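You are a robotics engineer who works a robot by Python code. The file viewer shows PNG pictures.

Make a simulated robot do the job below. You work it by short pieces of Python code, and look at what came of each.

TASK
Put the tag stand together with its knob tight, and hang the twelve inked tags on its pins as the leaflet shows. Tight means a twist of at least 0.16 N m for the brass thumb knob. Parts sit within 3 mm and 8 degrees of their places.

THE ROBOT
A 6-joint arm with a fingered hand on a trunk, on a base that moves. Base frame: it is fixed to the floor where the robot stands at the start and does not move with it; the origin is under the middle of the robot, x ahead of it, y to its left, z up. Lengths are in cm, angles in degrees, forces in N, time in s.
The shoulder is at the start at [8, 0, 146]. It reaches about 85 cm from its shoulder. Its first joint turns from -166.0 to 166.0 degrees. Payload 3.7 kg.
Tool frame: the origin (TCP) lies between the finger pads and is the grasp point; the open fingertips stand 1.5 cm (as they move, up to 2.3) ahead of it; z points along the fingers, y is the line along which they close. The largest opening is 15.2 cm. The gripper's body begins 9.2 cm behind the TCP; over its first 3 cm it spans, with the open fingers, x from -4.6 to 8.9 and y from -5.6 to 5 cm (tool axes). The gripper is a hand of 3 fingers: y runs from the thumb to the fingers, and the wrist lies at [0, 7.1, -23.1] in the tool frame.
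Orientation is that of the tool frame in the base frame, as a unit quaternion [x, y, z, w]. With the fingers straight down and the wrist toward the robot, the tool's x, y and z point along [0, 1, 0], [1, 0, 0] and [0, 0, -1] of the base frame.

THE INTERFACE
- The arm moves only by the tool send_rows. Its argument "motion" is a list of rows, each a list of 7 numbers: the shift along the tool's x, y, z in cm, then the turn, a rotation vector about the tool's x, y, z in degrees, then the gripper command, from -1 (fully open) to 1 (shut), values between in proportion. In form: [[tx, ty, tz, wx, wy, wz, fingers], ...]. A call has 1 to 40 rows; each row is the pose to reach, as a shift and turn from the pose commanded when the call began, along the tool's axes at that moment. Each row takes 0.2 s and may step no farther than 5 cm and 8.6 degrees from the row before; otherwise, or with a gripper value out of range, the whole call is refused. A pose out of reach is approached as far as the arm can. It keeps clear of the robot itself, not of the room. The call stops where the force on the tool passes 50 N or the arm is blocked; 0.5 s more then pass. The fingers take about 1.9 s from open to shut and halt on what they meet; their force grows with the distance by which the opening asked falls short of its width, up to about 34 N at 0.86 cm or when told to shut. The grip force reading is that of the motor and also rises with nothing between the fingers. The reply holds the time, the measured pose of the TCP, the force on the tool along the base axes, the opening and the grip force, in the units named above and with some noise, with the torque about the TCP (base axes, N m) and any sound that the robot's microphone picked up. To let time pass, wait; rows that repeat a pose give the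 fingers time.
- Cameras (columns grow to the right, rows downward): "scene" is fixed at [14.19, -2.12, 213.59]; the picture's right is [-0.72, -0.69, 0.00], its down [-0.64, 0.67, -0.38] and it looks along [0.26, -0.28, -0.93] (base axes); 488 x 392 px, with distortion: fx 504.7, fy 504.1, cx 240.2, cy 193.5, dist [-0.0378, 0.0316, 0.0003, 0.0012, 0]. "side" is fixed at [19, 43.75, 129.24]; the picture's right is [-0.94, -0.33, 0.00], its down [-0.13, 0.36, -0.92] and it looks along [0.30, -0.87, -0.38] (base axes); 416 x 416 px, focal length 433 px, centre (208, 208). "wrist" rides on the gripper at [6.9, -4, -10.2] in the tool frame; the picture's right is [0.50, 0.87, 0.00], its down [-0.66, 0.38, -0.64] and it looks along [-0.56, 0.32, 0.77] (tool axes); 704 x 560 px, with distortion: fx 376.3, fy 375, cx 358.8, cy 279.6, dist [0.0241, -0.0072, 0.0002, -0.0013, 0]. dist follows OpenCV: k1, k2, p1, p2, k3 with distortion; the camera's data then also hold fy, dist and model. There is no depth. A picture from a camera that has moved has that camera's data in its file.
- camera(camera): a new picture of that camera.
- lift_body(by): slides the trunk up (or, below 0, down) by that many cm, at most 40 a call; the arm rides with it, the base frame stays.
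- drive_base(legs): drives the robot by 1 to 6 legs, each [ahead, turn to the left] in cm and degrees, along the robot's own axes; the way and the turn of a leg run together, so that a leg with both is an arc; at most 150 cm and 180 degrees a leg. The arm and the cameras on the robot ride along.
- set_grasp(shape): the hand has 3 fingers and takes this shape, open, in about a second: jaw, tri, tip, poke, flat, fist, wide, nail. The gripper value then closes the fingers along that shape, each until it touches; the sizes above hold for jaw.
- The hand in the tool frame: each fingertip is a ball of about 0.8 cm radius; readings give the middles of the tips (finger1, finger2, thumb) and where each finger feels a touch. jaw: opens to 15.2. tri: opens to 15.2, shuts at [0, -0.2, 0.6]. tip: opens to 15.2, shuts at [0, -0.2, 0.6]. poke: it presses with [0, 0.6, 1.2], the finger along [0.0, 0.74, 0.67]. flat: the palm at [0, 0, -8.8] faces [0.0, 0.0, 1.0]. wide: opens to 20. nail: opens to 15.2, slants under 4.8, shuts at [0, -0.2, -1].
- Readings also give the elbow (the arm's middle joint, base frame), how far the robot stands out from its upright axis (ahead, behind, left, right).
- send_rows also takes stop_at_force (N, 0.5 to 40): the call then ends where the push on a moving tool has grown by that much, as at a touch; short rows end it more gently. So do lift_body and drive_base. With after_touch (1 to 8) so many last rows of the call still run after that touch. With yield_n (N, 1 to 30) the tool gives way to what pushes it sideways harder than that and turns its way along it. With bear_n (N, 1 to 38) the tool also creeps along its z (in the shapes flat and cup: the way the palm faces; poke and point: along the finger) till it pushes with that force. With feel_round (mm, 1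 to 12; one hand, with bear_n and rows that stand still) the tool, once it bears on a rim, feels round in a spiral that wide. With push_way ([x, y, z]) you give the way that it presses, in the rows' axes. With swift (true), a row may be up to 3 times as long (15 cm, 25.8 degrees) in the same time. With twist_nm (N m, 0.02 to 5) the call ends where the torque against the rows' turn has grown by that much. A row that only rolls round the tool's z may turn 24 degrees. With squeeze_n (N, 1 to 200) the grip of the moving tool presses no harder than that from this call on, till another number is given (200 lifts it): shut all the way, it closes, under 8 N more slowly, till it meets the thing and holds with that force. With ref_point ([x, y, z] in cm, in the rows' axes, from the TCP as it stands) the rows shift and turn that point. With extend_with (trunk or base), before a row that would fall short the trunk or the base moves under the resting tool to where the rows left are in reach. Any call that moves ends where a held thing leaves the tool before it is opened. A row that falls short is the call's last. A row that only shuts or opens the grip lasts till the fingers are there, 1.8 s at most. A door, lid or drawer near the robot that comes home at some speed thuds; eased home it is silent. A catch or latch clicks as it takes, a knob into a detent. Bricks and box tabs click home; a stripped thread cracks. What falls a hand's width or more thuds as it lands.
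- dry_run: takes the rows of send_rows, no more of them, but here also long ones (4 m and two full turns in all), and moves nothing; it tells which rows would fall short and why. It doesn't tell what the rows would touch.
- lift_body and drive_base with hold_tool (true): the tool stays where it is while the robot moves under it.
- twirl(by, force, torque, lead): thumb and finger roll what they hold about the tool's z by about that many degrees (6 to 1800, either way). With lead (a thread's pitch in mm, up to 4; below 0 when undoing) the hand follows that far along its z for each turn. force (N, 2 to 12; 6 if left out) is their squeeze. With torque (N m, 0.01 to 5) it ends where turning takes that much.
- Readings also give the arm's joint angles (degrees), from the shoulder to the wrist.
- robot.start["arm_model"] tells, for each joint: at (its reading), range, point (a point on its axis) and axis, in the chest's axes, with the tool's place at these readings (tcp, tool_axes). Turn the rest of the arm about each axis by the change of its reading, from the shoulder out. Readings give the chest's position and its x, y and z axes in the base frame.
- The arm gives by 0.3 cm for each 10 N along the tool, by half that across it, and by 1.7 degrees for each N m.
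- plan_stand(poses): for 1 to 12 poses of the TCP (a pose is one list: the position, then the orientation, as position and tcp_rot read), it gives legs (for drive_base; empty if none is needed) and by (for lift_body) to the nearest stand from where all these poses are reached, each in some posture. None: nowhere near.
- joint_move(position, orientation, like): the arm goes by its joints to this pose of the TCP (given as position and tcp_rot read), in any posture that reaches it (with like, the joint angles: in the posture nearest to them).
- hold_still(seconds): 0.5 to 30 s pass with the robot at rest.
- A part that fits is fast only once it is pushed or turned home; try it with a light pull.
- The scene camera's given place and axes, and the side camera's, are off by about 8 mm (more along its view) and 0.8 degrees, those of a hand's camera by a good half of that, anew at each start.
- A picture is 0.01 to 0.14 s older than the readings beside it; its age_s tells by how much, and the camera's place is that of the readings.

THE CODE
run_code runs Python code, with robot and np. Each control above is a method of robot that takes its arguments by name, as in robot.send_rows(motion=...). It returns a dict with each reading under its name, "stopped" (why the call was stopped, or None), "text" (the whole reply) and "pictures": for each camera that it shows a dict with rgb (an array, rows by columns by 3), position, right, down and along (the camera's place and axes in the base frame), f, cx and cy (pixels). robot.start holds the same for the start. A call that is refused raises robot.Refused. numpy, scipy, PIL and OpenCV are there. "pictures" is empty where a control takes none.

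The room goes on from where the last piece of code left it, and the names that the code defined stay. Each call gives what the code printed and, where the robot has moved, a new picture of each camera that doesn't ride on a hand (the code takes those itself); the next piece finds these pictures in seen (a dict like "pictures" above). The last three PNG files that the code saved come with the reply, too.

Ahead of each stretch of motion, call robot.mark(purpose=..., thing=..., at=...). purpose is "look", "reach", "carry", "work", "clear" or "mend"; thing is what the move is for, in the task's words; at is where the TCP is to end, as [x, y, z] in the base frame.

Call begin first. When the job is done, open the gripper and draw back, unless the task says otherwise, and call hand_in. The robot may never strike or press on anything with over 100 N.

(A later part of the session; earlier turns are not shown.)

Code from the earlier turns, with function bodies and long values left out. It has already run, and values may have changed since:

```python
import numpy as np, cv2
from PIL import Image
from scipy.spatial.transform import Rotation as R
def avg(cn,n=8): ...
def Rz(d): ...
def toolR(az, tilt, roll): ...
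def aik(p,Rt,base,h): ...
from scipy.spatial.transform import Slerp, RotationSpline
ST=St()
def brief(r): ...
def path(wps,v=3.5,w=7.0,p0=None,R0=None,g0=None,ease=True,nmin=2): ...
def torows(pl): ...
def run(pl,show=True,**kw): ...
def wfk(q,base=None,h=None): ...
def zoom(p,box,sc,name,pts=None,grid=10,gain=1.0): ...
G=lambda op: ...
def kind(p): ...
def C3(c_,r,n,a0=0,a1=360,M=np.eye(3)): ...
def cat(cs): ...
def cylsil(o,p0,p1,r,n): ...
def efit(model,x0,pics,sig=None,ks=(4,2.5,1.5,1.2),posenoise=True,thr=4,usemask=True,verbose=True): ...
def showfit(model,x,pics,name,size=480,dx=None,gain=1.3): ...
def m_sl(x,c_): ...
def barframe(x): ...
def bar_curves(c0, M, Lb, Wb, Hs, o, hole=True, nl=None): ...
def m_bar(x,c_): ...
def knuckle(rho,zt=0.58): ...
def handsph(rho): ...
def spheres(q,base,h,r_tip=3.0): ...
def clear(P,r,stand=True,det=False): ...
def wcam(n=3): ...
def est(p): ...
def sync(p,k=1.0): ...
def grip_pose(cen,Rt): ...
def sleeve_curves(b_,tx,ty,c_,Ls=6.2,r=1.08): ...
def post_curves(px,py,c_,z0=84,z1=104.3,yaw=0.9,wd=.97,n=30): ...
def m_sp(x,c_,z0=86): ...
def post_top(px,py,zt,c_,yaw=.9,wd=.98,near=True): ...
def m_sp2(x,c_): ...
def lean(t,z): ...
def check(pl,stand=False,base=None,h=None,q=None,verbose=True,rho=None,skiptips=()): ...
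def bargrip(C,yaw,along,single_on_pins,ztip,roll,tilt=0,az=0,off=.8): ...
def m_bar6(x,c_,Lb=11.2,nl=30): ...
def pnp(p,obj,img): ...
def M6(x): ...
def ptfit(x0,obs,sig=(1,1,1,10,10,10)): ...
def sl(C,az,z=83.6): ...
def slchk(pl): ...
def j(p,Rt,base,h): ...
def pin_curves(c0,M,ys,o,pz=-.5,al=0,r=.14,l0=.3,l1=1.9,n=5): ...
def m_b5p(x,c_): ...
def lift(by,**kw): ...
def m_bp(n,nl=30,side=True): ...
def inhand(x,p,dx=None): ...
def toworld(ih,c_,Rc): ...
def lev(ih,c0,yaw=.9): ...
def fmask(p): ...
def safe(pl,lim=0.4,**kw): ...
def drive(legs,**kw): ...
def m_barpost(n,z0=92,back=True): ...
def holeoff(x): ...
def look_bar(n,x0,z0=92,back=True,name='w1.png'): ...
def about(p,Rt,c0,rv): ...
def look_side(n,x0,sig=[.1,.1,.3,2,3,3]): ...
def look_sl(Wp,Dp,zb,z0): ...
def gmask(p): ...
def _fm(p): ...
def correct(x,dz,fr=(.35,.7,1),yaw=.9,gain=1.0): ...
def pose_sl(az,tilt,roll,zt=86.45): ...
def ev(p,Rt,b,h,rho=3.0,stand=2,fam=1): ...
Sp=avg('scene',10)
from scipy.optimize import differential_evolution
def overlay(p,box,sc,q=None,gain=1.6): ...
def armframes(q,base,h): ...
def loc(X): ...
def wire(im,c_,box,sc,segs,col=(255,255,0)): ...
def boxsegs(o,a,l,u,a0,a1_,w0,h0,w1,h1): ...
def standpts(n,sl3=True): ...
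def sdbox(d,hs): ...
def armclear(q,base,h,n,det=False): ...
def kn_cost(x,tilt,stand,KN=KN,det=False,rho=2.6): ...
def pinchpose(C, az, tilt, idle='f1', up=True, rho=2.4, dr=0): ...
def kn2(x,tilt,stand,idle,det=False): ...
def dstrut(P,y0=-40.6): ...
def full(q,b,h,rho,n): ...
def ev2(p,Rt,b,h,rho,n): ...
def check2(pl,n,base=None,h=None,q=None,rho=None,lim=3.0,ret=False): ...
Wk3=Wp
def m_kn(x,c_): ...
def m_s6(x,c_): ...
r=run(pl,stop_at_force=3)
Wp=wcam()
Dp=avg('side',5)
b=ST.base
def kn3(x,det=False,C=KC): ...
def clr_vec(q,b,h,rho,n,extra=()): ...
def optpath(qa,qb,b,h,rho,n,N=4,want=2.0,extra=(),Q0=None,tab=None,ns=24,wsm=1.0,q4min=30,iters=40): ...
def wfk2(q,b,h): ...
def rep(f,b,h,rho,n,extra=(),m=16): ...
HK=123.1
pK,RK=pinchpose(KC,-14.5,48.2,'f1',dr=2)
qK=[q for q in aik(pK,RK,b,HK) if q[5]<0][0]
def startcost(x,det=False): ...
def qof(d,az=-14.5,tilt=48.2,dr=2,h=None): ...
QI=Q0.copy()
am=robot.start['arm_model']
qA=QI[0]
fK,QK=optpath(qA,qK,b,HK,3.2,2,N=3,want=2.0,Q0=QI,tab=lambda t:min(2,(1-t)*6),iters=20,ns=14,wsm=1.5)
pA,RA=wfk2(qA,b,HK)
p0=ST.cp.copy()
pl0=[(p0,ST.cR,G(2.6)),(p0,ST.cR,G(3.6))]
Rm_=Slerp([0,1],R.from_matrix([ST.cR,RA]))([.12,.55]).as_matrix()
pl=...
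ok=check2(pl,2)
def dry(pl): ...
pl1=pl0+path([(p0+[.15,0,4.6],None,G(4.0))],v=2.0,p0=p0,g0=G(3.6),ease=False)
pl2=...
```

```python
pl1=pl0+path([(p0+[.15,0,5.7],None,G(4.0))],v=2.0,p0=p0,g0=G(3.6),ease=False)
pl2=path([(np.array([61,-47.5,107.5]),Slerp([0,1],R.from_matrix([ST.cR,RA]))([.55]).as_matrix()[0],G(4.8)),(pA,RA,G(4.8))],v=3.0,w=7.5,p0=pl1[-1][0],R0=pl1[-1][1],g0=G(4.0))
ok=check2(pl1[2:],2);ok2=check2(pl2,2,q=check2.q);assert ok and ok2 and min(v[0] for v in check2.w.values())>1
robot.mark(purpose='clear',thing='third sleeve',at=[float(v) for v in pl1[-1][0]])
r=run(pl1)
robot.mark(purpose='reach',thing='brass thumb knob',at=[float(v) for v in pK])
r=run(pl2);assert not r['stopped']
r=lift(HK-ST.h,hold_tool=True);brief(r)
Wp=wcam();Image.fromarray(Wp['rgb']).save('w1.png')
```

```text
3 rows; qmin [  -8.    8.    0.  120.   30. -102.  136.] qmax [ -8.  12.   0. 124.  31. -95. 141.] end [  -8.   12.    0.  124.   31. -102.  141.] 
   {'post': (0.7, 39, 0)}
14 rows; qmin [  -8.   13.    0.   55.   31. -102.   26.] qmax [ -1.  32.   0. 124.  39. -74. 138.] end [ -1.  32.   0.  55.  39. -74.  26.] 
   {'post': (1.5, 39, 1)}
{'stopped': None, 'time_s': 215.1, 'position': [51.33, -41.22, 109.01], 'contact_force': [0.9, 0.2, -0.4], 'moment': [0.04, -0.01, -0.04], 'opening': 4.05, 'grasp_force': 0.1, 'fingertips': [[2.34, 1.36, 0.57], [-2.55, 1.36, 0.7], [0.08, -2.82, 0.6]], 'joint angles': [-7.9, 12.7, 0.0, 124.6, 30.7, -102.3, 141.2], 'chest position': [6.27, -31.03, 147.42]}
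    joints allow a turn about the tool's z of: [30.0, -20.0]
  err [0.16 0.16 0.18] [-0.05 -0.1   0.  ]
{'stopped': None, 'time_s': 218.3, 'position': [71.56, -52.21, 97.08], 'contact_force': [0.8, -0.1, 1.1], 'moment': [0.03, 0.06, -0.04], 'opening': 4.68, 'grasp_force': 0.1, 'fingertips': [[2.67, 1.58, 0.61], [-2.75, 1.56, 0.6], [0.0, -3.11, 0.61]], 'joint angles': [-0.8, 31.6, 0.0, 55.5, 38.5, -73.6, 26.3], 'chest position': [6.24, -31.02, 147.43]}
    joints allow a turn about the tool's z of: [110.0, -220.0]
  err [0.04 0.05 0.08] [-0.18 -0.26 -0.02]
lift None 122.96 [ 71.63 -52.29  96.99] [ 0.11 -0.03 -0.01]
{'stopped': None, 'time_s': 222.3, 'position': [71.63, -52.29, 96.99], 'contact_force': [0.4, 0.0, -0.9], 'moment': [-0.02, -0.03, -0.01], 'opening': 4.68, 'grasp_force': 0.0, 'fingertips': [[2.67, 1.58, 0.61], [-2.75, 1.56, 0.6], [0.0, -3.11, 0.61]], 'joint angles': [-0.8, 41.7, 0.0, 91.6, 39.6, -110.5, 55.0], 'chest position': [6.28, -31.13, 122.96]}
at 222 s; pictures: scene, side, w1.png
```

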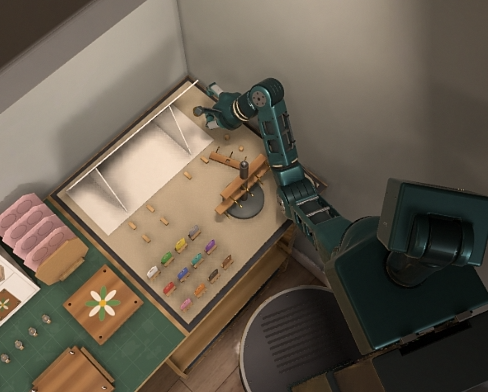

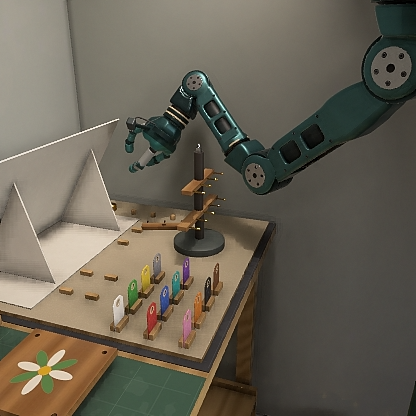

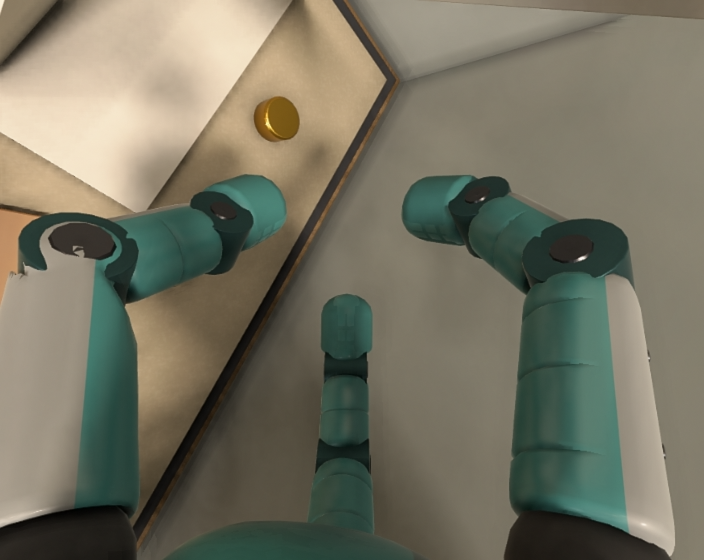

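```python
Wk4=Wp
xk=efit(m_kn,[81.16,-52.72,82.6,81.08,1.35],[Wk4,Wk3,Sp],sig=[.3,.3,.3,.04,.1],ks=(4,3,2,1.5,1.2),thr=3);showfit(m_kn,xk,[Wk4,Wk3,Sp],'w2.png',480,dx=efit.dx)
zoom(Wk4,(240,85,315,155),12,'w1.png',gain=1.3)
b=ST.base;print(b,ST.h)
wp=[(*wfk2(fK(t),b,HK),G(5.2)) for t in (.2,.4,.6,.76)]
pl=path(wp,v=1.8)
ok=check2(pl,2);dry(pl)
plf=pl+path([(pK,RK,G(5.2))],v=1,p0=pl[-1][0],R0=pl[-1][1],g0=G(5.2));dry(plf)
```

```text
x [80.974, -52.763, 82.8, 81.074, 1.369] 
 sd [0.048, 0.045, 0.058, 0.038, 0.009] [(48, 48, 0.13), (27, 48, 0.2), (48, 48, 0.08)]
(6.28, -31.13, np.float64(-25.850108301592957)) 122.96
10 rows; qmin [  -4.   42.    0.   41.   31. -110.   33.] qmax [ -1.  55.   0.  90.  39. -85.  54.] end [ -4.  55.   0.  41.  32. -85.  33.] 
   {'wall': (1.9, 15, 8), 'easel': (2.2, 19, 5), 'table': (1.7, 48, 9), 'strut': (2.5, 19, 7), 'fore': (2.3, None, 6), 'block': (2.6, None, 4)}
every row is in reach
fingertips at the last pose, as now bent (base frame): [[81.9, -54.3, 87.2], [77.9, -56.7, 84.2], [78.8, -51.2, 83.7]]
every row is in reach
fingertips at the last pose, as now bent (base frame): [[84.1, -53.4, 85.5], [80.3, -55.5, 82.0], [81.6, -50.1, 81.8]]
at 222 s; pictures: scene, side, w2.png, w1.png
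```

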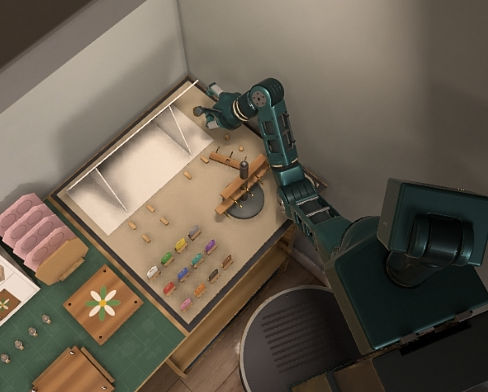

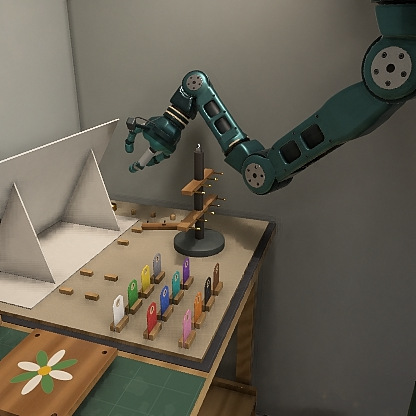

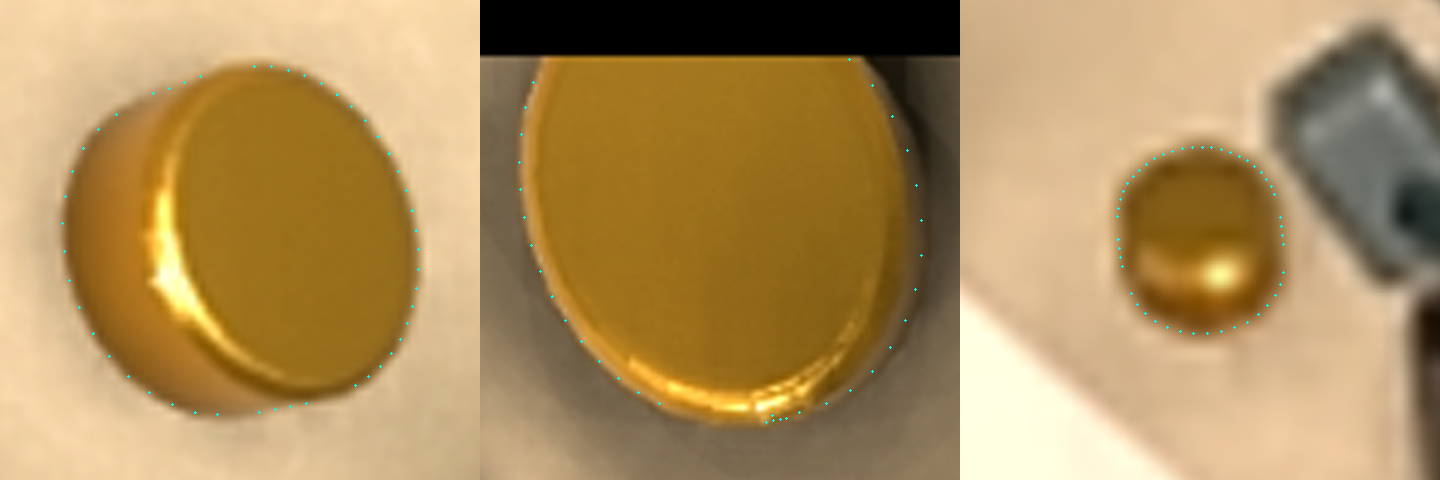

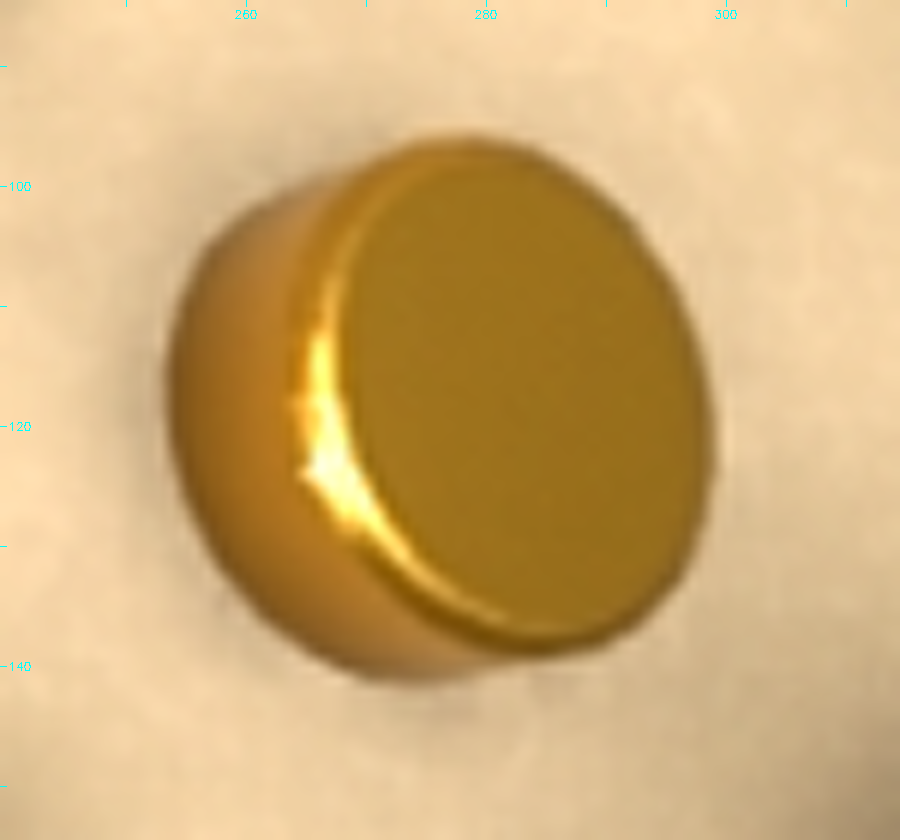

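```python
KC=np.array([80.97,-52.76,82.25])
ph,Rh=pinchpose(KC+[-2.0,-.45,1.9],-14.5,43.5,'f1',rho=3.3,dr=0)
wp=[(*wfk2(fK(t),b,HK),G(5.0)) for t in (.2,.4,.58)]+[(ph,Rh,G(5.0))]
pl=path(wp,v=1.2)
ok=check2(pl,2);assert ok and min(v[0] for v in check2.w.values())>1.4
r=run(pl,stop_at_force=6)
Wp=wcam();Image.fromarray(Wp['rgb']).save('w1.png');Dp=avg('side',4);Sp=avg('scene',4)
Image.fromarray(np.hstack([overlay(Dp,(90,60,290,230),4),overlay(Sp,(170,50,340,220),4)])).save('d.png')
```

```text
14 rows; qmin [  -3.   42.    0.   42.   32. -110.   38.] qmax [ -1.  54.   0.  91.  39. -82.  54.] end [ -3.  54.   0.  42.  37. -82.  38.] 
   {'wall': (1.8, 15, 12), 'easel': (0.9, 19, 13), 'table': (2.3, 48, 13), 'strut': (2.5, 19, 10), 'fore': (2.0, None, 12), 'block': (2.3, None, 12)}
Traceback (most recent call last):
  File "code131", line 5, in <module>
    ok=check2(pl,2);assert ok and min(v[0] for v in check2.w.values())>1.4
                           ^^^^^^^^^^^^^^^^^^^^^^^^^^^^^^^^^^^^^^^^^^^^^^^
AssertionError
at 222 s; pictures: none, as the robot has not moved
```

```python
def kn4(x,d,det=False,rho=3.3):
    az,tilt,dr=x;p,Rt=pinchpose(KC+d,az,tilt,'f1',rho=rho,dr=dr)
    s=[q for q in aik(p,Rt,b,ST.h) if q[5]<0]
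    if not s: return 20
    c=clr_vec(s[0],b,ST.h,rho,2)
    return (c.round(1),s[0].round(0)) if det else -c[:5].min()+max(0,30-s[0][3])*.2
XS={}
for nm,d,drr,rho in (('fin',[0,0,0],1,3.3),('grip',[0,0,0],1,2.5),('mid',[-.9,-.15,1.0],3,3.3),('hov',[-2.0,-.4,1.9],6,3.3)):
    r_=differential_evolution(kn4,[(-22,-6),(38,54),(-drr,drr)],args=(np.array(d),False,rho),maxiter=25,popsize=10,seed=1,polish=False,tol=0);XS[nm]=r_.x;print(nm,r_.x.round(1),kn4(r_.x,np.array(d),True,rho))
```

```text
fin [-12.5  48.8   1. ] (array([ 2.2,  1.7,  2. , 11.8,  1.7, 22.6,  0.3]), array([ -4.,  56.,   0.,  30.,  39., -72.,  27.]))
grip [-13.5  47.6   1. ] (array([ 2.5,  1.6,  2. , 11.8,  1.6, 22.5,  0.3]), array([ -4.,  56.,   0.,  30.,  39., -72.,  29.]))
mid [-11.6  47.1   3. ] (array([ 1.9,  1.9,  2.1, 12.4,  1.9, 22.2,  1.2]), array([ -4.,  55.,   0.,  36.,  37., -78.,  29.]))
hov [-13.   44.8   5.8] (array([ 2.1,  2.1,  2.1, 12.9,  2.1, 21.6,  2. ]), array([ -4.,  54.,   0.,  42.,  34., -84.,  32.]))
at 222 s; pictures: none, as the robot has not moved
```

```python
ph,Rh=pinchpose(KC+[-2.0,-.4,1.9],-13,44.8,'f1',rho=3.3,dr=5.5)
wp=[(*wfk2(fK(t),b,HK),G(5.0)) for t in (.2,.4,.58)]+[(ph,Rh,G(5.0))]
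pl=path(wp,v=1.2)
ok=check2(pl,2);assert ok and min(v[0] for v in check2.w.values())>1.4
r=run(pl,stop_at_force=6)
Wp=wcam();Image.fromarray(Wp['rgb']).save('w1.png');Dp=avg('side',4);Sp=avg('scene',4)
Image.fromarray(np.hstack([zoom(Dp,(90,60,290,230),4,None,gain=1.4),zoom(Sp,(170,50,340,220),4,None,gain=1.2)])).save('d.png')
```

```text
14 rows; qmin [  -4.   42.    0.   42.   32. -110.   32.] qmax [ -1.  54.   0.  91.  39. -84.  54.] end [ -4.  54.   0.  42.  34. -84.  32.] 
   {'wall': (2.0, 15, 11), 'easel': (1.9, 19, 13), 'table': (2.1, 48, 13), 'strut': (2.1, 19, 13), 'fore': (2.1, None, 11), 'block': (2.4, None, 11)}
{'stopped': None, 'time_s': 228.5, 'position': [79.84, -53.22, 85.71], 'contact_force': [-0.4, 0.3, 0.1], 'moment': [0.03, 0.0, -0.01], 'opening': 4.89, 'grasp_force': 0.1, 'fingertips': [[2.78, 1.61, 0.6], [-2.75, 1.56, 0.6], [0.01, -3.33, 0.59]], 'joint angles': [-3.8, 54.3, 0.0, 41.6, 33.9, -83.6, 32.8], 'chest position': [6.27, -31.13, 122.97]}
    joints allow a turn about the tool's z of: [110.0, -220.0]
  err [ 0.11 -0.05 -0.02] [-0.29  0.04 -0.42]
at 228 s; pictures: scene, side, w1.png, d.png
```

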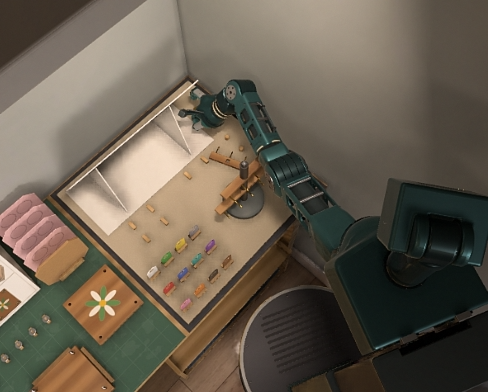

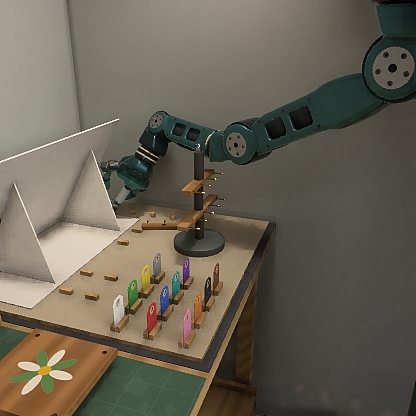

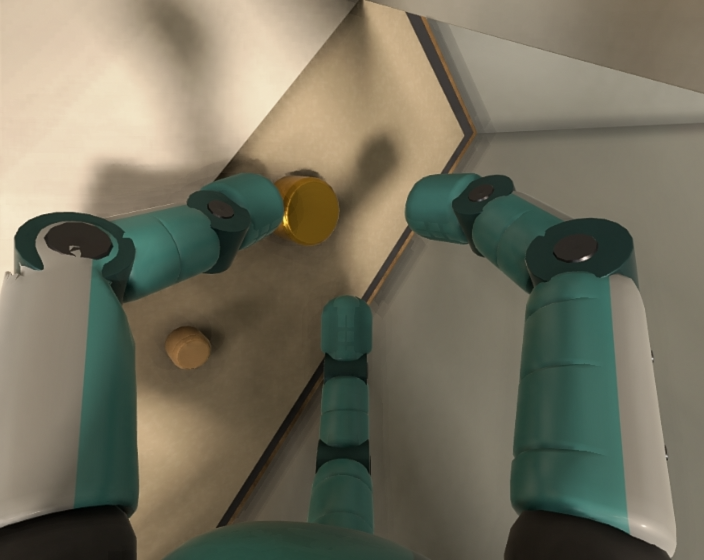

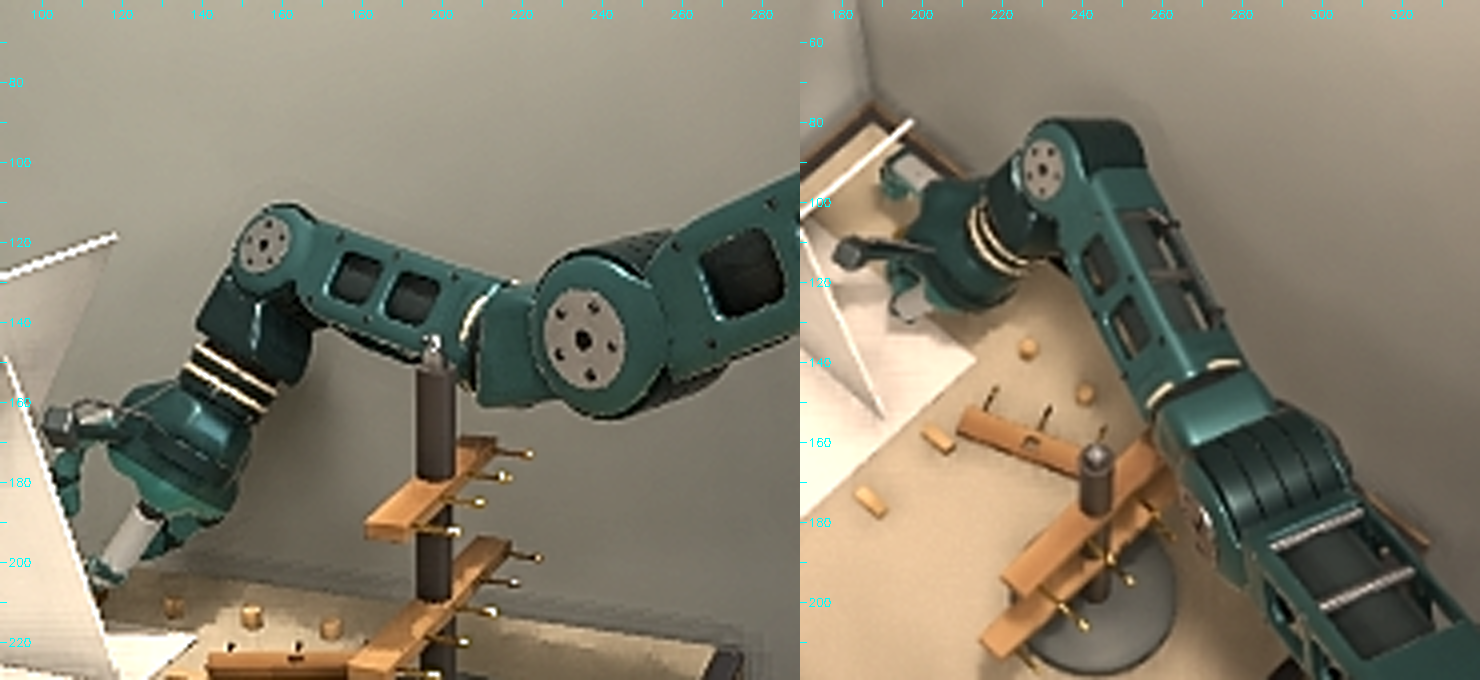

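```python
Wk5=Wp
xk=efit(m_kn,xk,[Wk5,Wk4],sig=[.3,.3,.1,.04,.05],ks=(5,3,2,1.5,1.2),thr=3);print(efit.dx.round(2))
KC=np.array([xk[0],xk[1],82.25])
wp=[(*pinchpose(KC+[-.9,-.12,.9],-12,47,'f1',rho=3.3,dr=3),G(5.0)),(*pinchpose(KC+[-.1,0,0],-12.8,48.4,'f1',rho=3.3,dr=1),G(5.0))]
pl=path(wp,v=.6,ease=False)
ok=check2(pl,2);assert ok and min(v[0] for k,v in check2.w.items() if k!='table')>1.3
r=run(pl,stop_at_force=3)
Wp=wcam();Image.fromarray(Wp['rgb']).save('w1.png')
def tipsw(): return ST.p+np.array(ST.r['fingertips'])@ST.R.T
print(tipsw().round(2))
xk2=efit(m_kn,xk,[Wp],sig=[.3,.3,.03,.03,.01],ks=(5,3,2,1.5,1.2),thr=3);showfit(m_kn,xk2,[Wp],'w2.png',600,dx=efit.dx)
```

```text
x [81.01, -52.857, 82.772, 81.064, 1.377] 
 sd [0.054, 0.055, 0.048, 0.037, 0.009] [(37, 48, 0.25), (48, 48, 0.12)]
[[ 0.03  0.05 -0.03 -0.02  0.01  0.  ]
 [-0.01 -0.05  0.    0.04 -0.01  0.01]]
5 rows; qmin [ -4.  55.   0.  30.  35. -82.  27.] qmax [ -4.  57.   0.  39.  39. -72.  31.] end [ -4.  57.   0.  30.  39. -72.  27.] 
   {'wall': (2.0, 15, 0), 'easel': (1.5, 19, 4), 'table': (0.3, 48, 4), 'strut': (2.1, 19, 0), 'fore': (1.8, None, 3), 'block': (2.2, None, 3)}
{'stopped': None, 'time_s': 230.0, 'position': [81.59, -53.04, 84.06], 'contact_force': [0.4, -0.3, 0.1], 'moment': [0.03, -0.02, 0.01], 'opening': 4.89, 'grasp_force': 0.0, 'fingertips': [[2.78, 1.61, 0.6], [-2.75, 1.56, 0.6], [0.01, -3.33, 0.59]], 'joint angles': [-4.0, 56.3, 0.0, 30.6, 38.6, -71.9, 27.9], 'chest position': [6.28, -31.12, 122.97]}
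    joints allow a turn about the tool's z of: [110.0, -30.0]
  err [ 0.04 -0.07  0.18] [-0.49 -0.1  -0.35]
[[ 84.11 -53.56  86.07]
 [ 80.4  -55.6   82.52]
 [ 81.57 -50.11  82.37]]
x [81.031, -52.986, 82.769, 81.064, 1.374] 
 sd [0.063, 0.07, 0.023, 0.026, 0.007] [(44, 48, 0.32)]
at 230 s; pictures: scene, side, w1.png, w2.png
```

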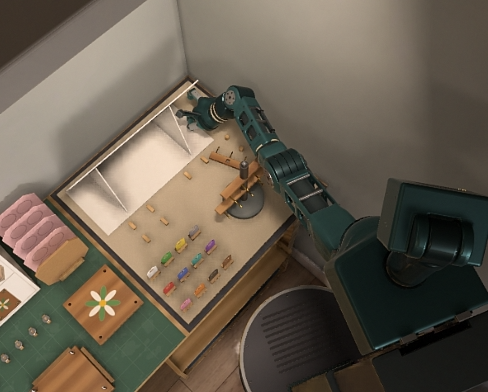

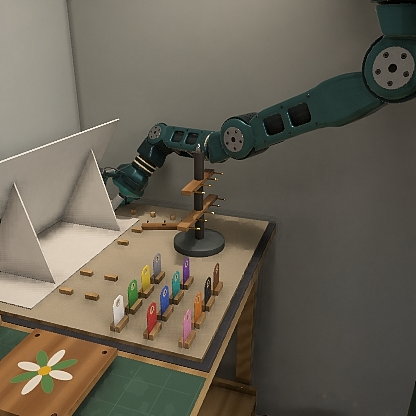

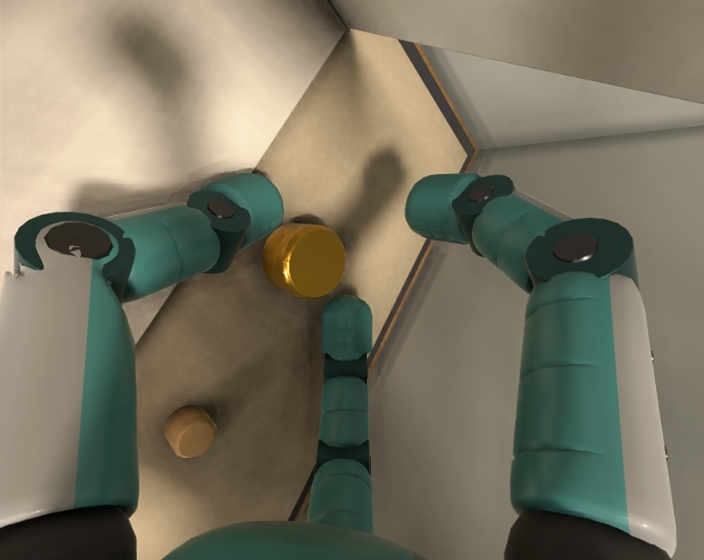

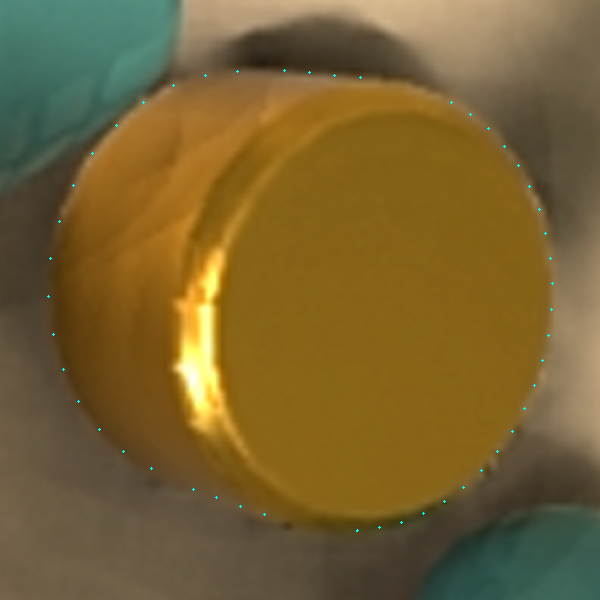

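```python
e_=est(Wp);print((e_[0]+np.array(ST.r['fingertips'])@e_[1].T).round(2))
p0=ST.cp.copy();p1=p0+[0,-.05,-.38]
pl=[(p0+[0,0,-.1],ST.cR,G(4.4)),(p0+[0,-.05,-.28],ST.cR,G(3.9)),(p1,ST.cR,G(3.9))]
r=run(pl,stop_at_force=3);print(tipsw().round(2))
r=run([(ST.cp,ST.cR,1)]*3,squeeze_n=7);print(tipsw().round(2))
Wp=wcam();Image.fromarray(Wp['rgb']).save('w1.png')
xk2=efit(m_kn,xk2,[Wp],sig=[.3,.3,.03,.03,.01],ks=(5,3,2,1.5,1.2),thr=3);showfit(m_kn,xk2,[Wp],'w2.png',600,dx=efit.dx)
```

```text
[[ 84.07 -53.59  85.99]
 [ 80.36 -55.63  82.44]
 [ 81.53 -50.14  82.29]]
{'stopped': None, 'time_s': 231.1, 'position': [81.68, -53.13, 83.47], 'contact_force': [0.2, -0.2, 0.5], 'moment': [0.0, 0.01, 0.03], 'opening': 3.94, 'grasp_force': 0.2, 'fingertips': [[1.94, 1.11, 0.3], [-2.01, 1.23, 0.32], [-0.1, -2.5, 0.43]], 'joint angles': [-4.0, 57.4, 0.0, 27.3, 39.1, -70.3, 26.5], 'chest position': [6.29, -31.13, 122.96]}
    touch: [-, [-1.73, 0.53, 0.22], [-0.3, -1.78, 0.66]]
    joints allow a turn about the tool's z of: [120.0, -20.0]
  err [ 0.13 -0.11 -0.03] [-0.53 -0.08 -0.24]
[[ 83.35 -53.46  84.95]
 [ 80.74 -55.07  82.46]
 [ 81.58 -50.97  82.14]]
{'stopped': None, 'time_s': 233.3, 'position': [81.69, -53.12, 83.48], 'contact_force': [0.6, 0.3, 0.8], 'moment': [-0.02, -0.01, -0.04], 'opening': 2.46, 'grasp_force': 4.3, 'fingertips': [[0.44, 0.13, 0.55], [-2.05, 1.11, 0.49], [-0.01, -2.43, 0.55]], 'joint angles': [-4.0, 57.5, 0.0, 27.0, 39.1, -70.2, 26.3], 'chest position': [6.26, -31.12, 122.97]}
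    mean force: [0.35, -0.32, 1.19]
    touch: [[0.01, 0.06, 0.84], [-1.67, 0.51, 0.43], [-0.39, -1.96, 0.56]]
    joints allow a turn about the tool's z of: [120.0, -20.0]
  err [ 0.14 -0.1  -0.02] [-0.53 -0.08 -0.24]
[[ 82.4  -53.17  83.45]
 [ 80.83 -54.99  82.28]
 [ 81.75 -51.01  82.15]]
x [80.987, -53.015, 82.763, 81.072, 1.377] 
 sd [0.063, 0.071, 0.026, 0.027, 0.007] [(17, 48, 0.31)]
at 233 s; pictures: scene, side, w1.png, w2.png
```

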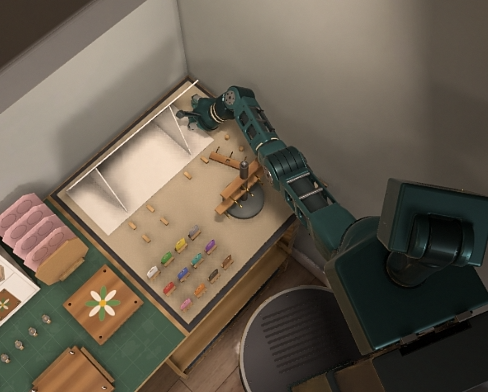

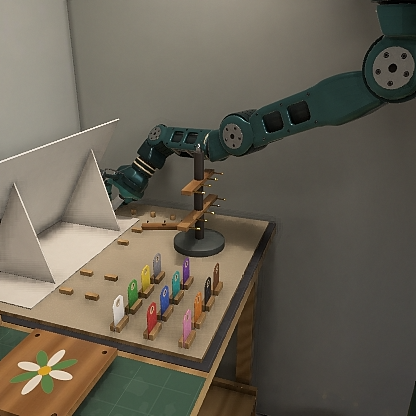

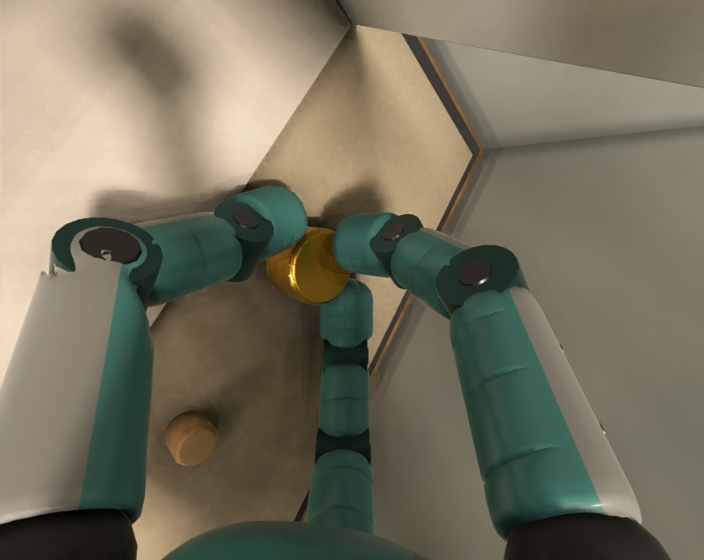

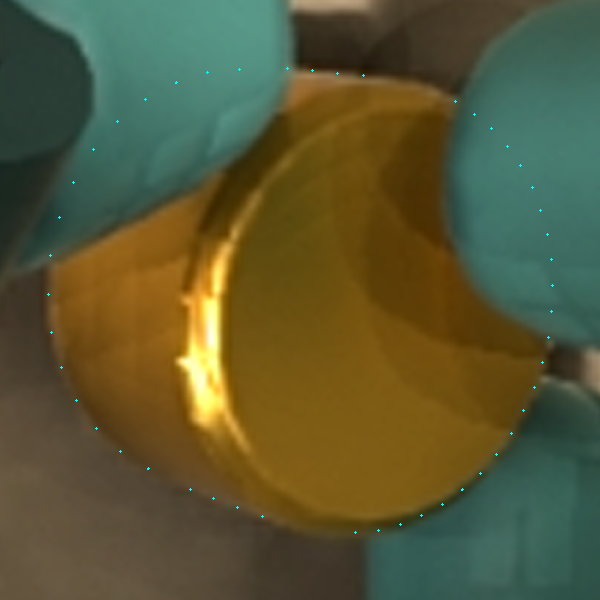

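```python
robot.mark(purpose='carry',thing='brass thumb knob',at=[65.5,-27,83.5])
p0=ST.cp.copy();R0_=ST.cR.copy()
pm_,Rm_=pinchpose(KC+[-.9,-.15,1.2],-12,47,'f1',rho=2.4,dr=3)
print(p0,pm_)
pl=path([(p0+[-.1,0,.4],R0_),(pm_,Rm_)],v=.5,ease=False)
ok=check2(pl,2,rho=2.4);assert ok and min(v[0] for k,v in check2.w.items() if k!='table')>1.2
r=run(pl);print(tipsw().round(2))
Wp=wcam();Image.fromarray(Wp['rgb']).save('w1.png')
def m_k6(x,c_):
    M=R.from_rotvec(np.radians([x[3],x[4],0])).as_matrix();c0=np.array(x[:3]);o=c_['position'];d=M.T@(o-c0);a0=np.degrees(np.arctan2(d[1],d[0]));r=1.377;H=1.7
    t=c0+M[:,2]*H/2;bt=c0-M[:,2]*H/2
    if d[2]>0: cs=[C3(t-M[:,2]*.08,r-.03,24,a0+95,a0+265,M),C3(bt+M[:,2]*.08,r-.03,16,a0-80,a0+80,M)]
    cs+=cylsil(o,bt+M[:,2]*.3,t-M[:,2]*.3,r,4)
    if kind(c_)=='w': cs+=[C3(t,1.2,24,M=M)]
    return cat(cs)
Dp=avg('side',4)
x=efit(m_k6,[*(np.array([xk2[0],xk2[1],81.92])+ST.p-[81.69,-53.12,83.48]),0,0],[Wp],sig=[.2,.2,.2,10,10],ks=(8,5,3,2,1.5,1.2),thr=3,usemask=False);showfit(m_k6,x,[Wp],'w2.png',600,dx=efit.dx)
```

```text
[ 81.54670626 -53.02246643  83.50203465] [ 80.49301451 -53.02454321  84.7356207 ]
4 rows; qmin [ -4.  54.   0.  30.  37. -79.  28.] qmax [ -4.  56.   0.  37.  39. -72.  30.] end [ -4.  54.   0.  37.  37. -79.  30.] 
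   {'wall': (2.0, 15, 2), 'easel': (1.6, 19, 0), 'table': (0.7, 48, 0), 'strut': (2.1, 19, 3), 'fore': (1.6, None, 3), 'block': (1.9, None, 3)}
{'stopped': None, 'time_s': 234.6, 'position': [80.53, -53.22, 84.68], 'contact_force': [-0.3, 0.6, -0.9], 'moment': [-0.01, -0.03, -0.04], 'opening': 2.44, 'grasp_force': 6.9, 'fingertips': [[0.22, 0.14, 0.37], [-1.9, 1.14, 0.5], [0.05, -2.34, 0.54]], 'joint angles': [-3.5, 54.4, 0.0, 37.5, 36.5, -78.6, 29.7], 'chest position': [6.28, -31.14, 122.97]}
    touch: [[-0.28, -0.24, 0.77], [-1.58, 0.55, 0.41], [-0.35, -1.88, 0.6]]
    joints allow a turn about the tool's z of: [110.0, -220.0]
  err [ 0.04 -0.2  -0.06] [-0.37  0.09 -0.19]
[[ 80.97 -53.31  84.62]
 [ 79.82 -55.11  83.64]
 [ 80.51 -51.19  83.4 ]]
x [79.727, -52.938, 83.268, 1.991, 9.466] 
 sd [0.06, 0.063, 0.065, 0.407, 0.466] [(47, 72, 0.27)]
at 235 s; pictures: scene, side, w1.png, w2.png
```

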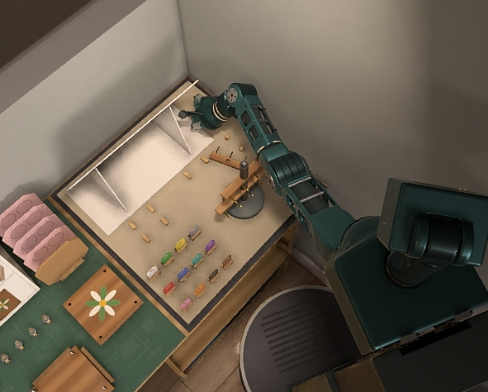

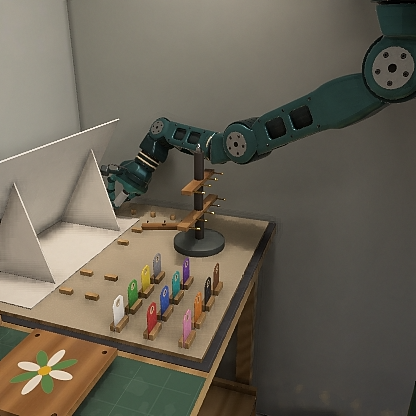

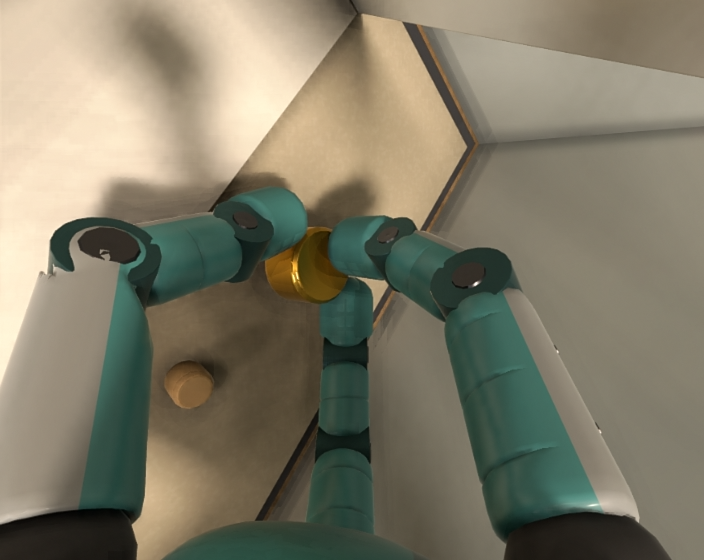

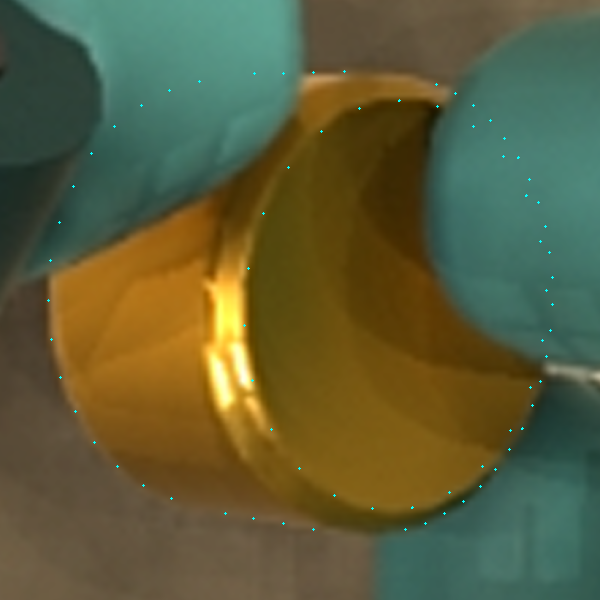

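```python
Wq=wcam(8)
x2=efit(m_k6,x,[Wq],sig=[.2,.2,.2,10,10],ks=(3,2,1.5,1.2),thr=3,usemask=False)
e_=est(Wq);kl=e_[1].T@(x2[:3]-e_[0]);kz=e_[1].T@R.from_rotvec(np.radians([x2[3],x2[4],0])).as_matrix()[:,2];print(kl.round(2),kz.round(3),np.degrees(np.arccos(-kz[2])))
def knobpose(C,az):
    # hand pose that has the held knob level at C, the hand pointing toward az
    Rt=e_[1];zk=Rt@kz;rv=np.cross(zk,[0,0,1]);Rt=R.from_rotvec(rv/np.linalg.norm(rv)*np.arccos(zk[2])).as_matrix()@Rt
    a0=np.degrees(np.arctan2(Rt[1,2],Rt[0,2]));Rt=Rz(az-a0)@Rt
    return np.array(C)-Rt@kl,Rt
for C in ([65.5,-27.5],[63,-28],[64,-26]):
  for az in (-40,-25,-10):
    for h in (123,135,147):
        p,Rt=knobpose([*C,81.9],az);print(C,az,h,ev2(p,Rt,b,h,3.0,2))
```

```text
x [79.716, -52.915, 83.298, 1.939, 9.456] 
 sd [0.06, 0.063, 0.065, 0.406, 0.459] [(48, 72, 0.25)]
[-1.27 -0.91  0.38] [ 0.698  0.459 -0.549] 56.6809712639064
[65.5, -27.5] -40 123 [([-46.0, 16.0, 0.0, 100.0, -7.0, -72.0, 100.0], {'table': (-0.2, 48), 'tags': (1.2, 31), 'table2': (3.1, 6)})]
[65.5, -27.5] -40 135 [([-46.0, 14.0, 0.0, 76.0, -10.0, -47.0, 104.0], {'table': (-0.2, 48), 'tags': (1.2, 31)})]
[65.5, -27.5] -40 147 []
[65.5, -27.5] -25 123 [([-40.0, 12.0, 0.0, 105.0, 8.0, -74.0, 80.0], {'table': (-0.2, 48), 'tags': (0.5, 31), 'table2': (2.4, 6)})]
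[65.5, -27.5] -25 135 [([-40.0, 10.0, 0.0, 82.0, 10.0, -49.0, 75.0], {'table': (-0.2, 48), 'tags': (0.5, 31)})]
[65.5, -27.5] -25 147 [([-40.0, 21.0, 0.0, 37.0, 29.0, -16.0, 54.0], {'table': (-0.2, 48), 'tags': (0.5, 31)}), ([140.0, -53.0, 0.0, 37.0, -16.0, -29.0, -84.0], {'table': (-0.2, 48), 'tags': (0.5, 31)})]
[65.5, -27.5] -10 123 [([-33.0, 11.0, 0.0, 107.0, 23.0, -80.0, 60.0], {'table': (-0.2, 48), 'tags': (0.1, 16), 'bars': (-0.0, 15), 'table2': (2.2, 6), 'fore': (0.9, None)})]
[65.5, -27.5] -10 135 [([-33.0, 9.0, 0.0, 84.0, 28.0, -56.0, 49.0], {'table': (-0.2, 48), 'tags': (0.1, 16), 'bars': (-0.0, 15), 'fore': (0.9, None)})]
[65.5, -27.5] -10 147 [([-33.0, 19.0, 0.0, 40.0, 51.0, -30.0, 18.0], {'table': (-0.2, 48), 'tags': (0.1, 16), 'bars': (-0.0, 15), 'fore': (0.4, None)}), ([147.0, -54.0, 0.0, 40.0, -44.0, -34.0, -77.0], {'table': (-0.2, 48), 'tags': (0.1, 16), 'bars': (-0.0, 15), 'fore': (0.6, None)})]
[63, -28] -40 123 [([-47.0, 12.0, 0.0, 106.0, -8.0, -74.0, 100.0], {'table': (-0.2, 48), 'tags': (-0.8, 31), 'table2': (2.3, 6)})]
[63, -28] -40 135 [([-47.0, 9.0, 0.0, 83.0, -10.0, -49.0, 105.0], {'table': (-0.2, 48), 'tags': (-0.8, 31)})]
[63, -28] -40 147 [([-47.0, 20.0, 0.0, 38.0, -28.0, -16.0, 125.0], {'table': (-0.2, 48), 'tags': (-0.8, 31)}), ([133.0, -53.0, 0.0, 38.0, 15.0, -30.0, -95.0], {'table': (-0.2, 48), 'tags': (-0.8, 31)})]
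[63, -28] -25 123 [([-40.0, 8.0, 0.0, 111.0, 8.0, -75.0, 80.0], {'table': (-0.2, 48), 'tags': (-0.9, 31), 'bars': (3.0, 31), 'table2': (1.7, 6)})]
[63, -28] -25 135 [([-40.0, 5.0, 0.0, 88.0, 10.0, -50.0, 76.0], {'table': (-0.2, 48), 'tags': (-0.9, 31), 'bars': (3.0, 31)})]
[63, -28] -25 147 [([-40.0, 14.0, 0.0, 48.0, 23.0, -20.0, 61.0], {'table': (-0.2, 48), 'tags': (-0.9, 31), 'bars': (3.0, 31)}), ([140.0, -56.0, 0.0, 48.0, -13.0, -37.0, -88.0], {'table': (-0.2, 48), 'tags': (-0.9, 31), 'bars': (3.0, 31)})]
[63, -28] -10 123 [([-32.0, 7.0, 0.0, 112.0, 23.0, -81.0, 61.0], {'table': (-0.2, 48), 'tags': (-1.0, 40), 'bars': (0.5, 15), 'table2': (1.5, 6), 'fore': (1.5, None)})]
[63, -28] -10 135 [([-32.0, 4.0, 0.0, 89.0, 27.0, -58.0, 49.0], {'table': (-0.2, 48), 'tags': (-1.0, 40), 'bars': (0.5, 15), 'fore': (1.5, None)})]
[63, -28] -10 147 [([-32.0, 12.0, 0.0, 51.0, 46.0, -33.0, 23.0], {'table': (-0.2, 48), 'tags': (-1.0, 40), 'bars': (0.5, 15), 'fore': (1.0, None)}), ([148.0, -56.0, 0.0, 51.0, -37.0, -40.0, -85.0], {'table': (-0.2, 48), 'tags': (-1.0, 40), 'bars': (0.5, 15), 'fore': (1.1, None)})]
[64, -26] -40 123 [([-49.0, 15.0, 0.0, 102.0, -10.0, -73.0, 102.0], {'table': (-0.2, 48), 'tags': (-0.1, 31), 'table2': (2.8, 6)})]
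[64, -26] -40 135 [([-49.0, 12.0, 0.0, 78.0, -12.0, -48.0, 108.0], {'table': (-0.2, 48), 'tags': (-0.1, 31)})]
[64, -26] -40 147 [([-49.0, 26.0, 0.0, 26.0, -46.0, -13.0, 145.0], {'table': (-0.2, 48), 'tags': (-0.1, 31)}), ([131.0, -49.0, 0.0, 26.0, 25.0, -22.0, -103.0], {'table': (-0.2, 48), 'tags': (-0.1, 31)})]
[64, -26] -25 123 [([-43.0, 11.0, 0.0, 107.0, 6.0, -74.0, 83.0], {'table': (-0.2, 48), 'tags': (-0.6, 31), 'table2': (2.1, 6)})]
[64, -26] -25 135 [([-43.0, 8.0, 0.0, 85.0, 7.0, -49.0, 79.0], {'table': (-0.2, 48), 'tags': (-0.6, 31)})]
[64, -26] -25 147 [([-43.0, 18.0, 0.0, 42.0, 20.0, -17.0, 65.0], {'table': (-0.2, 48), 'tags': (-0.6, 31)}), ([137.0, -54.0, 0.0, 42.0, -10.0, -33.0, -87.0], {'table': (-0.2, 48), 'tags': (-0.6, 31)})]
[64, -26] -10 123 [([-35.0, 9.0, 0.0, 109.0, 21.0, -79.0, 63.0], {'table': (-0.2, 48), 'tags': (-0.4, 31), 'bars': (1.8, 15), 'table2': (1.8, 6), 'fore': (2.7, None)})]
[64, -26] -10 135 [([-35.0, 6.0, 0.0, 87.0, 26.0, -56.0, 52.0], {'table': (-0.2, 48), 'tags': (-0.4, 31), 'bars': (1.8, 15), 'fore': (2.6, None)})]
[64, -26] -10 147 [([-35.0, 15.0, 0.0, 46.0, 46.0, -29.0, 25.0], {'table': (-0.2, 48), 'tags': (-0.4, 31), 'bars': (1.8, 15), 'fore': (1.9, None)}), ([145.0, -55.0, 0.0, 46.0, -37.0, -37.0, -82.0], {'table': (-0.2, 48), 'tags': (-0.4, 31), 'bars': (1.8, 15), 'fore': (1.9, None)})]
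at 235 s; pictures: none, as the robot has not moved
```

```python
def kpose(C,az,tilt=48,dr=1):
    Rt=toolR(az,tilt,az-60+dr);return np.array(C)-Rt@kl,Rt
for C in ([65.5,-28.5],[66,-29.5],[64.5,-29.5],[67,-28]):
  for az in (-45,-35,-25):
        p,Rt=kpose([*C,82.1],az);print(C,az,ev2(p,Rt,b,130,3.0,2))
  print('  vertical',ev2(np.array([*C,82.7]),toolR(0,0,200),b,138,3.2,3))
```

```text
[65.5, -28.5] -45 [([-43.0, 17.0, 0.0, 88.0, -3.0, -64.0, 107.0], {'table': (0.1, 48), 'tags': (2.8, 31)})]
[65.5, -28.5] -35 [([-40.0, 15.0, 0.0, 91.0, 6.0, -66.0, 93.0], {'table': (0.1, 48), 'tags': (2.4, 31)})]
[65.5, -28.5] -25 [([-36.0, 13.0, 0.0, 93.0, 16.0, -69.0, 79.0], {'table': (0.1, 48), 'tags': (2.3, 31), 'bars': (2.9, 15), 'fore': (3.0, None)})]
  vertical [([-31.0, 29.0, 0.0, 60.0, 13.0, -51.0, 160.0], {'table': (0.2, 48), 'fore': (1.3, None)})]
[66, -29.5] -45 [([-41.0, 17.0, 0.0, 87.0, -2.0, -64.0, 105.0], {'table': (0.1, 48), 'tags': (3.3, 31)})]
[66, -29.5] -35 [([-38.0, 15.0, 0.0, 91.0, 8.0, -66.0, 91.0], {'table': (0.1, 48), 'tags': (2.8, 31)})]
[66, -29.5] -25 [([-34.0, 14.0, 0.0, 92.0, 17.0, -69.0, 77.0], {'table': (0.1, 48), 'tags': (2.9, 16), 'bars': (2.2, 15), 'fore': (2.1, None)})]
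  vertical [([-29.0, 30.0, 0.0, 59.0, 14.0, -50.0, 158.0], {'table': (0.2, 48), 'fore': (0.6, None)})]
[64.5, -29.5] -45 [([-42.0, 15.0, 0.0, 91.0, -2.0, -65.0, 106.0], {'table': (0.1, 48), 'tags': (2.0, 31)})]
[64.5, -29.5] -35 [([-38.0, 13.0, 0.0, 94.0, 7.0, -67.0, 92.0], {'table': (0.1, 48), 'tags': (1.7, 31)})]
[64.5, -29.5] -25 [([-34.0, 11.0, 0.0, 96.0, 16.0, -70.0, 78.0], {'table': (0.1, 48), 'tags': (2.0, 16), 'bars': (2.2, 15), 'fore': (2.4, None)})]
  vertical [([-29.0, 26.0, 0.0, 64.0, 13.0, -53.0, 159.0], {'table': (0.2, 48), 'bars': (3.2, 15), 'fore': (0.6, None)})]
[67, -28] -45 [([-43.0, 20.0, 0.0, 84.0, -3.0, -63.0, 107.0], {'table': (0.1, 48)})]
[67, -28] -35 [([-40.0, 17.0, 0.0, 87.0, 6.0, -64.0, 93.0], {'table': (0.1, 48)})]
[67, -28] -25 [([-36.0, 16.0, 0.0, 89.0, 16.0, -68.0, 79.0], {'table': (0.1, 48), 'tags': (3.4, 31), 'bars': (3.3, 15), 'fore': (3.2, None)})]
  vertical [([-31.0, 32.0, 0.0, 54.0, 13.0, -48.0, 160.0], {'table': (0.2, 48), 'fore': (1.8, None)})]
at 235 s; pictures: none, as the robot has not moved
```

```python
wp=[(ph,Rh)]+[wfk2(fK(t),b,HK) for t in (.58,.4,.2)]+[(pA+[-1,.3,1],RA)]
pl=path(wp,v=1.6)
ok=check2(pl,2,rho=2.4);assert ok and min(v[0] for k,v in check2.w.items())>1.4
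CK=np.array([65.6,-26.8,82.1]);pD,RD=kpose(CK+[0,0,1.5],-38);print(ev2(*kpose(CK,-38),b,131,3.0,2),ev2(np.array([*CK[:2],82.7]),toolR(0,0,200),b,141,3.2,3))
pe=pl[-1][0]+[0,0,8]
pl2=path([kpose([68,-42,104.5],-18),kpose([66.5,-30,99],-33),kpose(CK+[0,0,8],-38),(pD,RD)],v=3.0,p0=pe,R0=RA)
ok=check2(pl2,2,h=131,q=check2.q,rho=2.4)
```

```text
13 rows; qmin [  -4.   41.    0.   39.   32. -113.   31.] qmax [ -1.  54.   0.  95.  41. -81.  57.] end [  -1.   41.    0.   95.   41. -113.   57.] 
   {'wall': (2.0, 15, 0), 'easel': (2.0, 19, 0), 'table': (1.9, 48, 0), 'strut': (2.1, 19, 0), 'fore': (1.8, None, 0), 'block': (2.1, None, 0)}
[([-43.0, 16.0, 0.0, 87.0, 2.0, -62.0, 99.0], {'table': (0.1, 48), 'tags': (2.6, 31)})] [([-33.0, 31.0, 0.0, 50.0, 13.0, -42.0, 160.0], {'table': (0.2, 48), 'fore': (3.0, None)})]
15 rows; qmin [ -43.   16.    0.   90.    2. -113.   59.] qmax [ -2.  40.   0. 113.  40. -66. 100.] end [-43.  16.   0.  90.   2. -66.  99.] 
   {'easel': (1.2, 30, 1), 'table': (1.8, 48, 14)}
at 235 s; pictures: none, as the robot has not moved
```

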